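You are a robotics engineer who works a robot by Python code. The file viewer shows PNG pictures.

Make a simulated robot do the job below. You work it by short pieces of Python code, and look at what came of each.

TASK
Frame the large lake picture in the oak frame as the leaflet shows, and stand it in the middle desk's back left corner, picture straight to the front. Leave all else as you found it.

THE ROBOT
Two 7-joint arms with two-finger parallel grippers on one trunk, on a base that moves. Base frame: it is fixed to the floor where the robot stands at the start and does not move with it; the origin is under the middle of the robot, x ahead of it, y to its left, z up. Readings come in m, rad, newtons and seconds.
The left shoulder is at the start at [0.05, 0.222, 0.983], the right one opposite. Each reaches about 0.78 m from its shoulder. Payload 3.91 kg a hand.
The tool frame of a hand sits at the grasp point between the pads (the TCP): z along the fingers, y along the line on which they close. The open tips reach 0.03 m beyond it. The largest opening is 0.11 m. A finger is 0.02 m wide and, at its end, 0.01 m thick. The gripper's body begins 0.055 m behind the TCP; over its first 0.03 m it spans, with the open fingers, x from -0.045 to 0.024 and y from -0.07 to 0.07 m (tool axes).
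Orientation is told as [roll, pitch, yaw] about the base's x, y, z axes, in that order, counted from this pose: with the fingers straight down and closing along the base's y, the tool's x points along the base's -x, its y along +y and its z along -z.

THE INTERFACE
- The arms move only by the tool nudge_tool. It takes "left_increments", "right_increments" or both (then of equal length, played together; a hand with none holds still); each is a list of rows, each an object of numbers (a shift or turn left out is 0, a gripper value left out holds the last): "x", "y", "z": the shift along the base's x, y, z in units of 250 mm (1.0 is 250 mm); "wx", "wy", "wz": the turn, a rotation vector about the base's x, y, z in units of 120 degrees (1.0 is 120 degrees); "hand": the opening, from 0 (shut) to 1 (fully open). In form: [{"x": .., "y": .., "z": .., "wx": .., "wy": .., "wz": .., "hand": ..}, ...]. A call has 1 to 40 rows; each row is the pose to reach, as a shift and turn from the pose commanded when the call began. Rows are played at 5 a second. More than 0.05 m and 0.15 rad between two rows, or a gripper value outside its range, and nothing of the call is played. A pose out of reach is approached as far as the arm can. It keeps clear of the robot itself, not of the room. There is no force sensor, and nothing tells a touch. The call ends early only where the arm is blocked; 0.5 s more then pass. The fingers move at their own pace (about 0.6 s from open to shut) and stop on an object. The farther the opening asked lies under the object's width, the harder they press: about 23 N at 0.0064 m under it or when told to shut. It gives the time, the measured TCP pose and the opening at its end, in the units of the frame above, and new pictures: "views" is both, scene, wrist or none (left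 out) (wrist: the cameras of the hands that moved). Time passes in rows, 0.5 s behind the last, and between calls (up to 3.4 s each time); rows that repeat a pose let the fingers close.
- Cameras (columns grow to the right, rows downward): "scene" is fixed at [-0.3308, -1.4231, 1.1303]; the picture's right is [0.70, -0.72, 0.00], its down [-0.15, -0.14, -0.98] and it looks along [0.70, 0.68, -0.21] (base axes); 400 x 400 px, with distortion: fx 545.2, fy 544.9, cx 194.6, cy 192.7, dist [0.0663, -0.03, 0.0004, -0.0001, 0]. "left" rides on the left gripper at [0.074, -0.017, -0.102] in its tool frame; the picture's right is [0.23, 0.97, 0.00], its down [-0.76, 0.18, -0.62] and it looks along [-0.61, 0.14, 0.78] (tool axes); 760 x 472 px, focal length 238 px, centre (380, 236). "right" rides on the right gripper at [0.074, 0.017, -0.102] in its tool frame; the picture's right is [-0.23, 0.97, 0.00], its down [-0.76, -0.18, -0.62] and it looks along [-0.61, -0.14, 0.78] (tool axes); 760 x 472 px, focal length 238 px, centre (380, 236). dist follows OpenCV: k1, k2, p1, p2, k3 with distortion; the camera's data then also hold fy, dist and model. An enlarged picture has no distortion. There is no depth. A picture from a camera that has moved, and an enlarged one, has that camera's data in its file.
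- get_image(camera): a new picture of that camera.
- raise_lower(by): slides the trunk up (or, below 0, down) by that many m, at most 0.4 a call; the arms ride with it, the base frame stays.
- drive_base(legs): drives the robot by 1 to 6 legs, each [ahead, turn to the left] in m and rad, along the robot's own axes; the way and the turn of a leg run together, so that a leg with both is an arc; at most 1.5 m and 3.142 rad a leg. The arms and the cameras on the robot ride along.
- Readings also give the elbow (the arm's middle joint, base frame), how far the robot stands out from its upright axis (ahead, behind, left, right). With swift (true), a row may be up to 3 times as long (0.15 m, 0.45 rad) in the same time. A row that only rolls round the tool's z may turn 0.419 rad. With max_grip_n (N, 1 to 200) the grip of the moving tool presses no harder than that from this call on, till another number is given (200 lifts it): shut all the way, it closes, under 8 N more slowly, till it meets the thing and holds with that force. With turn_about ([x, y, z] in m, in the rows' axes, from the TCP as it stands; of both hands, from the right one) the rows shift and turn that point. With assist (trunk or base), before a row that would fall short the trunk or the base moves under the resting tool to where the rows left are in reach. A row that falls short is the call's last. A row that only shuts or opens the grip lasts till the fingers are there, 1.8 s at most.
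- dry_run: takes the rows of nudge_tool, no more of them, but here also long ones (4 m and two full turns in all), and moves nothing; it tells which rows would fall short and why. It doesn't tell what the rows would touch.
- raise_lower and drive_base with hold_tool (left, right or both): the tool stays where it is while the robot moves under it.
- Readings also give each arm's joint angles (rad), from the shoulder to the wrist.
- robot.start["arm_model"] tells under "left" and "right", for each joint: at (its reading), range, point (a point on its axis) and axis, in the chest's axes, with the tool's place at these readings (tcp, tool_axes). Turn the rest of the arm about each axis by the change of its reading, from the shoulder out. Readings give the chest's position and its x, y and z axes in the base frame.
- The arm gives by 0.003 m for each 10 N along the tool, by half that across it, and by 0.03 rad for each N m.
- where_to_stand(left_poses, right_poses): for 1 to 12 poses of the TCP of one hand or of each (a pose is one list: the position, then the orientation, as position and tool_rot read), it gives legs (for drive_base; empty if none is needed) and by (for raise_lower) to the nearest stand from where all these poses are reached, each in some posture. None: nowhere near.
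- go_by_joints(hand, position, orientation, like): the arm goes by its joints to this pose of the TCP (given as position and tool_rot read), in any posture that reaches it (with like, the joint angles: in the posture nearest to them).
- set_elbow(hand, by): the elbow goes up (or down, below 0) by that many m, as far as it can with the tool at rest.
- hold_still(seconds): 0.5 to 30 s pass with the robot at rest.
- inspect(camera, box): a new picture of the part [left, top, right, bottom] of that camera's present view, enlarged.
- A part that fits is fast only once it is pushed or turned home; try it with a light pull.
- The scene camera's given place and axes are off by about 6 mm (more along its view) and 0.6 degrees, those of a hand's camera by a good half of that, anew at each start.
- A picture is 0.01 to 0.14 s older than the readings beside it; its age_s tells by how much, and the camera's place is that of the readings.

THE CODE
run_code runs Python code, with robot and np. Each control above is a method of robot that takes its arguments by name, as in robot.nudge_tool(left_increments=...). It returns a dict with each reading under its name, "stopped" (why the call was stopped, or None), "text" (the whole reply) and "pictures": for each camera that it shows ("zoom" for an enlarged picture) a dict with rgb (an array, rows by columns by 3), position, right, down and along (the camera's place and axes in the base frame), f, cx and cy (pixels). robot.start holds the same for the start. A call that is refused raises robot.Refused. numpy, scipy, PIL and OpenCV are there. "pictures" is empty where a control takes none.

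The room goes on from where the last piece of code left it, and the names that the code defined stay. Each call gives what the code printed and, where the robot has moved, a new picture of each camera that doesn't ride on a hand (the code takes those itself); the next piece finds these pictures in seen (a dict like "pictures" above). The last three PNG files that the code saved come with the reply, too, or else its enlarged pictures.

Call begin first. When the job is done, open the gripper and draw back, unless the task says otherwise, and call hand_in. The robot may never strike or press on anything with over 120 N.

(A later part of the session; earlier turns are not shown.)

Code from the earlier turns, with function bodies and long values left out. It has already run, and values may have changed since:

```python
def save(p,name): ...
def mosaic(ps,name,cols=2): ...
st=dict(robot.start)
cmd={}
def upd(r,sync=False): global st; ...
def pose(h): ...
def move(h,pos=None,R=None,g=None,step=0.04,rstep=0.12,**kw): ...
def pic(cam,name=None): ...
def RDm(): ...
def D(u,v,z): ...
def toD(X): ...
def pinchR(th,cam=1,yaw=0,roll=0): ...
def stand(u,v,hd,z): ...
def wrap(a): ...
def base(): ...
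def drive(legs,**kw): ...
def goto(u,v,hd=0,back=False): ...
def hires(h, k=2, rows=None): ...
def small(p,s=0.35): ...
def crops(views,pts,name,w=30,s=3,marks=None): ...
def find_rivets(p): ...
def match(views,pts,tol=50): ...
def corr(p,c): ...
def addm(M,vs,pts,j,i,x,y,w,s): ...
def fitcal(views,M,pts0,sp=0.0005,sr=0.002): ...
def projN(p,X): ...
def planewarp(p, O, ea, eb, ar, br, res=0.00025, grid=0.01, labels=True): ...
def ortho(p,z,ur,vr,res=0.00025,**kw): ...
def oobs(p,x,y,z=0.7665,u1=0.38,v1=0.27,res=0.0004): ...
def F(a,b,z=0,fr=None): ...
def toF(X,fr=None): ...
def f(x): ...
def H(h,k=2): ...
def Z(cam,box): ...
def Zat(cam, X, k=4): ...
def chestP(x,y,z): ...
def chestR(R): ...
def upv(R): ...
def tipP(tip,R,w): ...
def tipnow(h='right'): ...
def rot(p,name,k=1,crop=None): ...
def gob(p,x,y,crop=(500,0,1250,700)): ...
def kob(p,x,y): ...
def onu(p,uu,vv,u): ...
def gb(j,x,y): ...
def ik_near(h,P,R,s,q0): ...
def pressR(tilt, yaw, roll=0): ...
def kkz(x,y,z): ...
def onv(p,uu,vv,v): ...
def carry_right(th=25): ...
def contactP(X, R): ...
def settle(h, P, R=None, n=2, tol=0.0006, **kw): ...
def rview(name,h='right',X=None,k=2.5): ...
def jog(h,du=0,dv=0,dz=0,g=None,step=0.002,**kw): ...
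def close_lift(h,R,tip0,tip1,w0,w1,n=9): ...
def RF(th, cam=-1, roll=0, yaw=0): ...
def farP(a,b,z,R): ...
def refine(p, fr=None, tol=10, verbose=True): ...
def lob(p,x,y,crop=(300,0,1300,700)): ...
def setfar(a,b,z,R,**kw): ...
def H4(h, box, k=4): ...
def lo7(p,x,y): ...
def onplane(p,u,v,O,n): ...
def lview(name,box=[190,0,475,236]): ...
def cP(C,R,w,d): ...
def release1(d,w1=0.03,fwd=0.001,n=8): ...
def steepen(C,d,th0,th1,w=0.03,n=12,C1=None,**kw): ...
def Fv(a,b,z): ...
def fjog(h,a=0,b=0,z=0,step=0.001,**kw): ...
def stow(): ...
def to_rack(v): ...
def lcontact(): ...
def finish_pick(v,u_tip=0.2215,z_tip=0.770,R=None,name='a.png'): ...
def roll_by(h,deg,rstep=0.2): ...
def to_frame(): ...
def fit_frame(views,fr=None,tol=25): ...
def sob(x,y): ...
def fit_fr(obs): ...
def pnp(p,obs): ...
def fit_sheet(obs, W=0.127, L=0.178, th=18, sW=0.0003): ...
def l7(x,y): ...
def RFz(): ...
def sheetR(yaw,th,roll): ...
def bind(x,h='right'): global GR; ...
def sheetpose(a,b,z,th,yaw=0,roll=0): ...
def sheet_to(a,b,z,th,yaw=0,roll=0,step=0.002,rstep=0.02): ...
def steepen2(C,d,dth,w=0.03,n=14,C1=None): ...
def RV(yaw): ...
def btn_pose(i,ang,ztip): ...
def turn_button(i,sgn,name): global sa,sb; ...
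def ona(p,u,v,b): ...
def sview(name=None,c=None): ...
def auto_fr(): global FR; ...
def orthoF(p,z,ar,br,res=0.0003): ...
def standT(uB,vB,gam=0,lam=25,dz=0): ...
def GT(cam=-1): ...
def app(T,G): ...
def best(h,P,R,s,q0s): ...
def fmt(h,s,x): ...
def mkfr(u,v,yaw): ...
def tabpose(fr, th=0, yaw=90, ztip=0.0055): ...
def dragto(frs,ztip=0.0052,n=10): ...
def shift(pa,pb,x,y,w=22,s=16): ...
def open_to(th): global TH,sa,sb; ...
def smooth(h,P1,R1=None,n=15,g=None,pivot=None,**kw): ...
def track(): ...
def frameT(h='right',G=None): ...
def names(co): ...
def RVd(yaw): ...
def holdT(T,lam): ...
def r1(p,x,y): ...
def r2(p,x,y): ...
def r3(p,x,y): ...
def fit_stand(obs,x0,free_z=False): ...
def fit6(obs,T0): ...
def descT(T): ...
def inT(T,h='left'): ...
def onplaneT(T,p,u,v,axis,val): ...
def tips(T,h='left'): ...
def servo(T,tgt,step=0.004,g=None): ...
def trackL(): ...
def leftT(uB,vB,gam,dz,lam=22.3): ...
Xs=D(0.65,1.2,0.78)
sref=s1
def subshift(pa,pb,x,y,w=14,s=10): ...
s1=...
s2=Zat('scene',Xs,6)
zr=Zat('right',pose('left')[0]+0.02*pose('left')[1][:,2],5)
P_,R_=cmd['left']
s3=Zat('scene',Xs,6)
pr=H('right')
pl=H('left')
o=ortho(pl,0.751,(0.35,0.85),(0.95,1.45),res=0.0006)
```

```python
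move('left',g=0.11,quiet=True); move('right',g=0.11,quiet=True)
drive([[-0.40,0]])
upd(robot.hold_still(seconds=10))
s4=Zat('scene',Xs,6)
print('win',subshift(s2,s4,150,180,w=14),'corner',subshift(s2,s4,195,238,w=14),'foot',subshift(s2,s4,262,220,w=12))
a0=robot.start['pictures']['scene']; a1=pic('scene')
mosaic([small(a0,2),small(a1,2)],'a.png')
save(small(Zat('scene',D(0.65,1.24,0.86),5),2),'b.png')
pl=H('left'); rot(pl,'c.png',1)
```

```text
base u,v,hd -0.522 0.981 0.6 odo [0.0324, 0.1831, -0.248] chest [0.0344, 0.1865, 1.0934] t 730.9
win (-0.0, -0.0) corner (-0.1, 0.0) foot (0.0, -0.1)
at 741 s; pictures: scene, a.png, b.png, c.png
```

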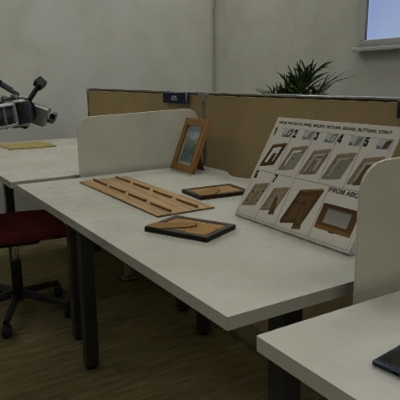

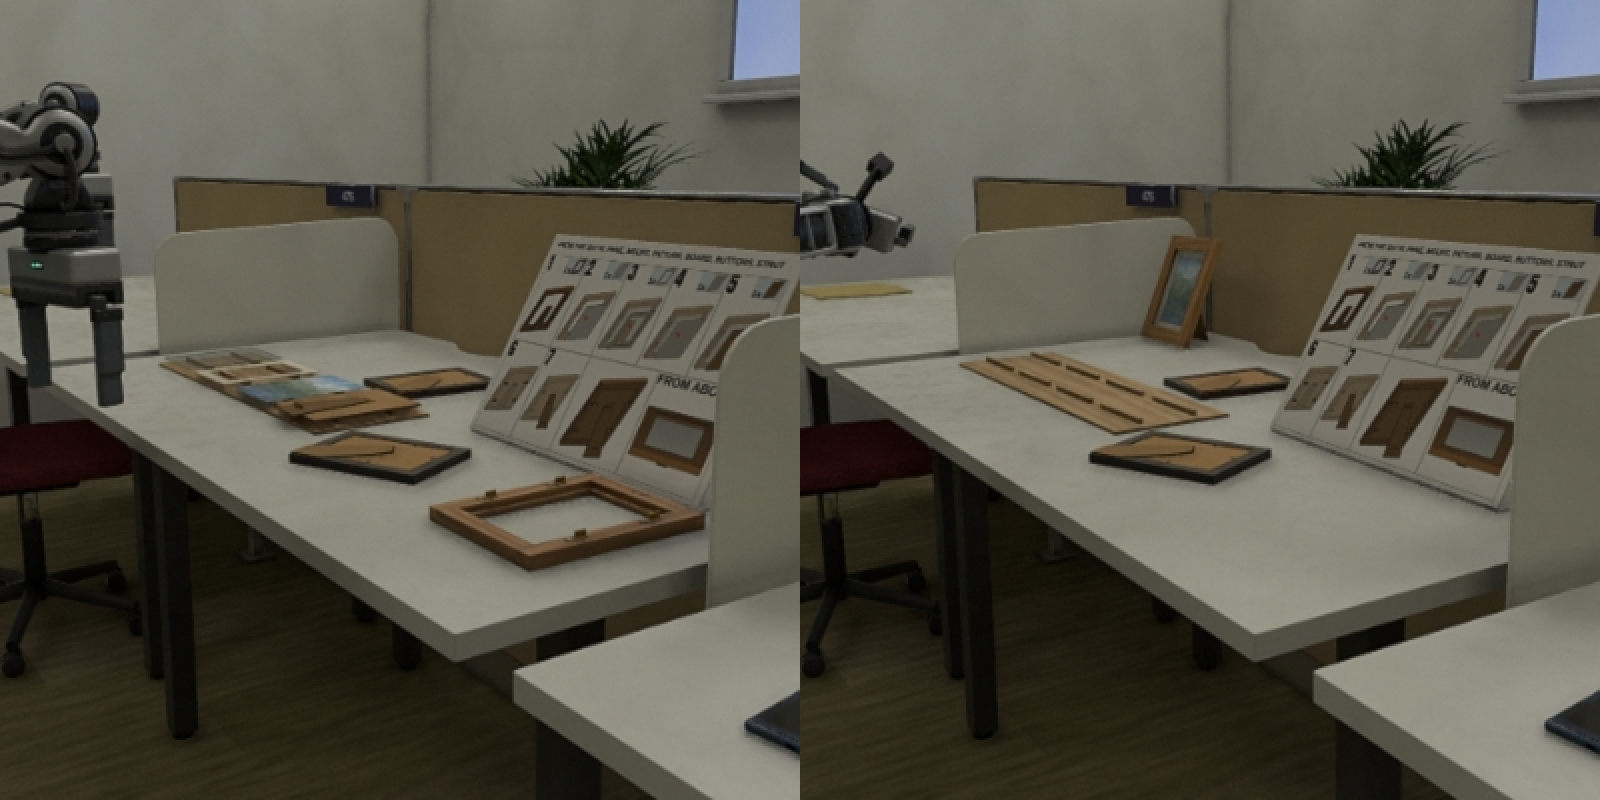

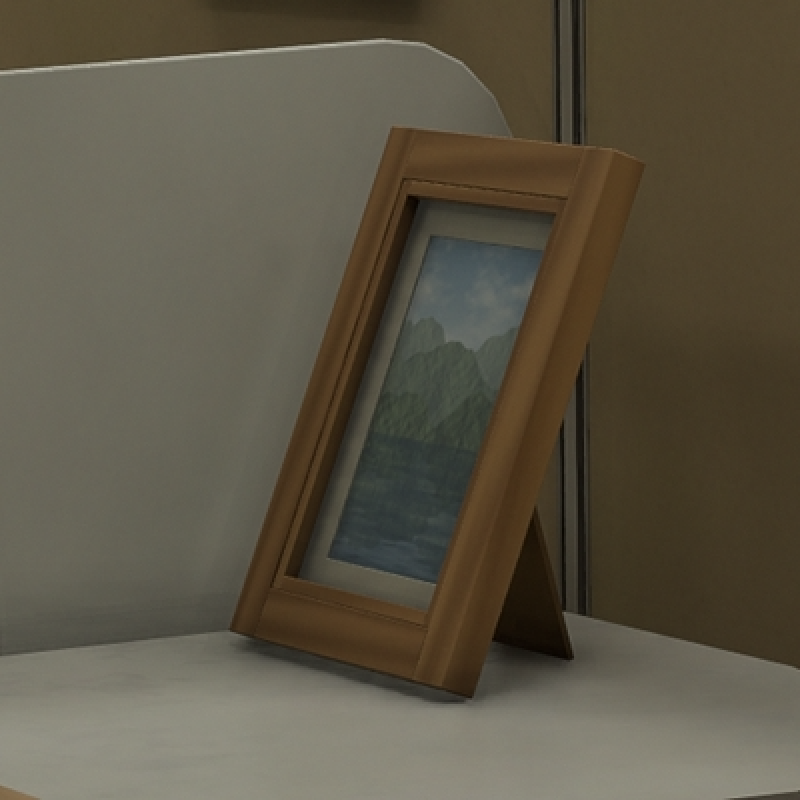

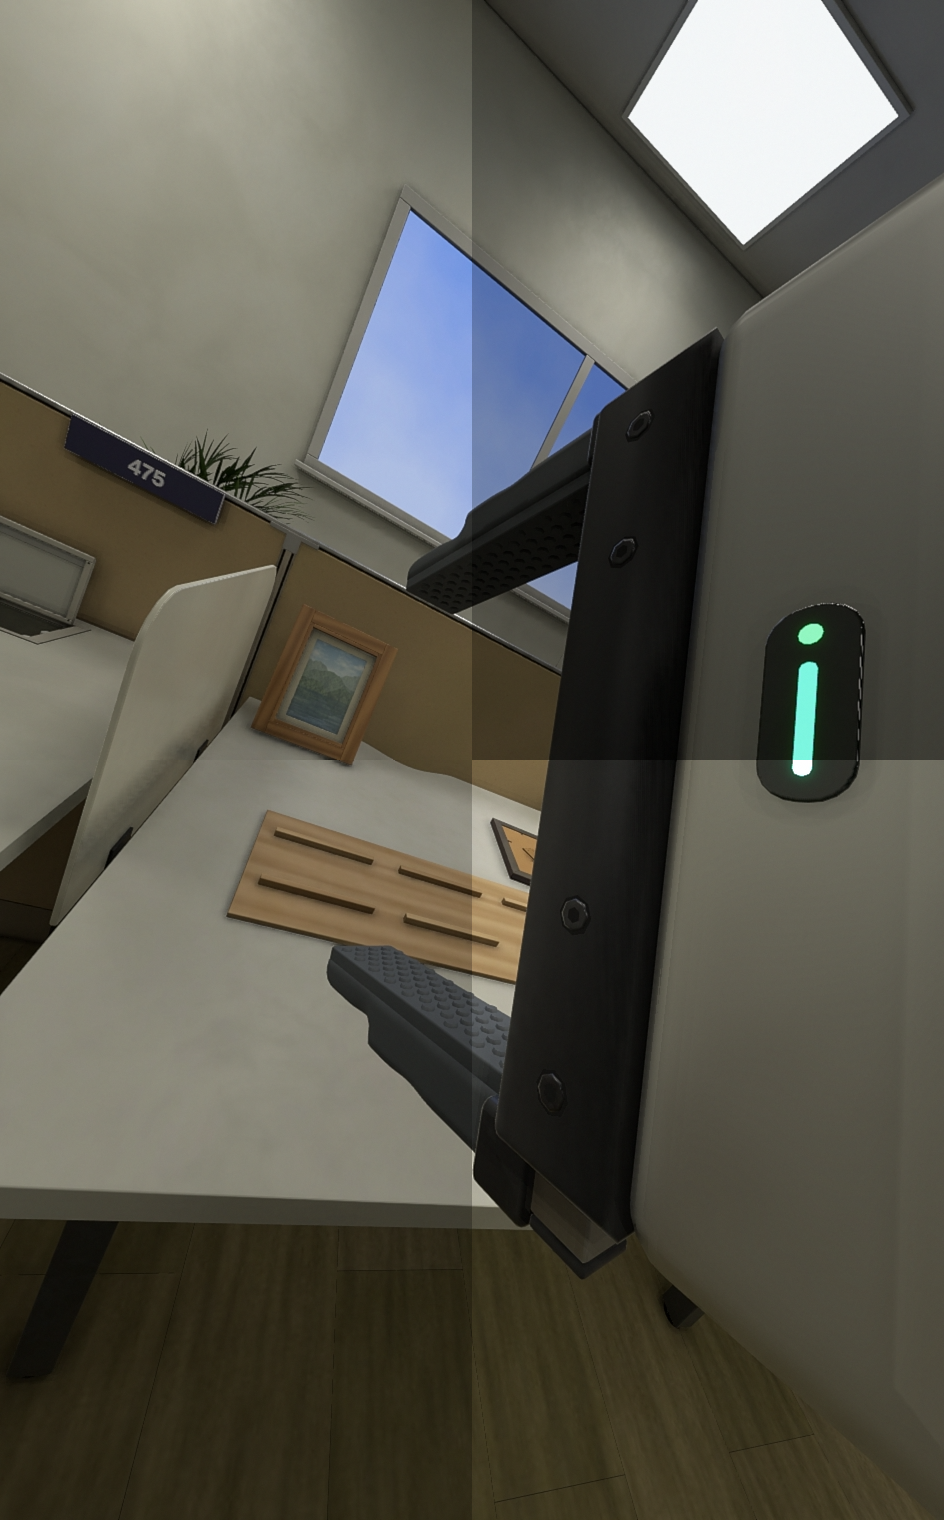

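Request:
hand_in()

```text
Handed in.
```

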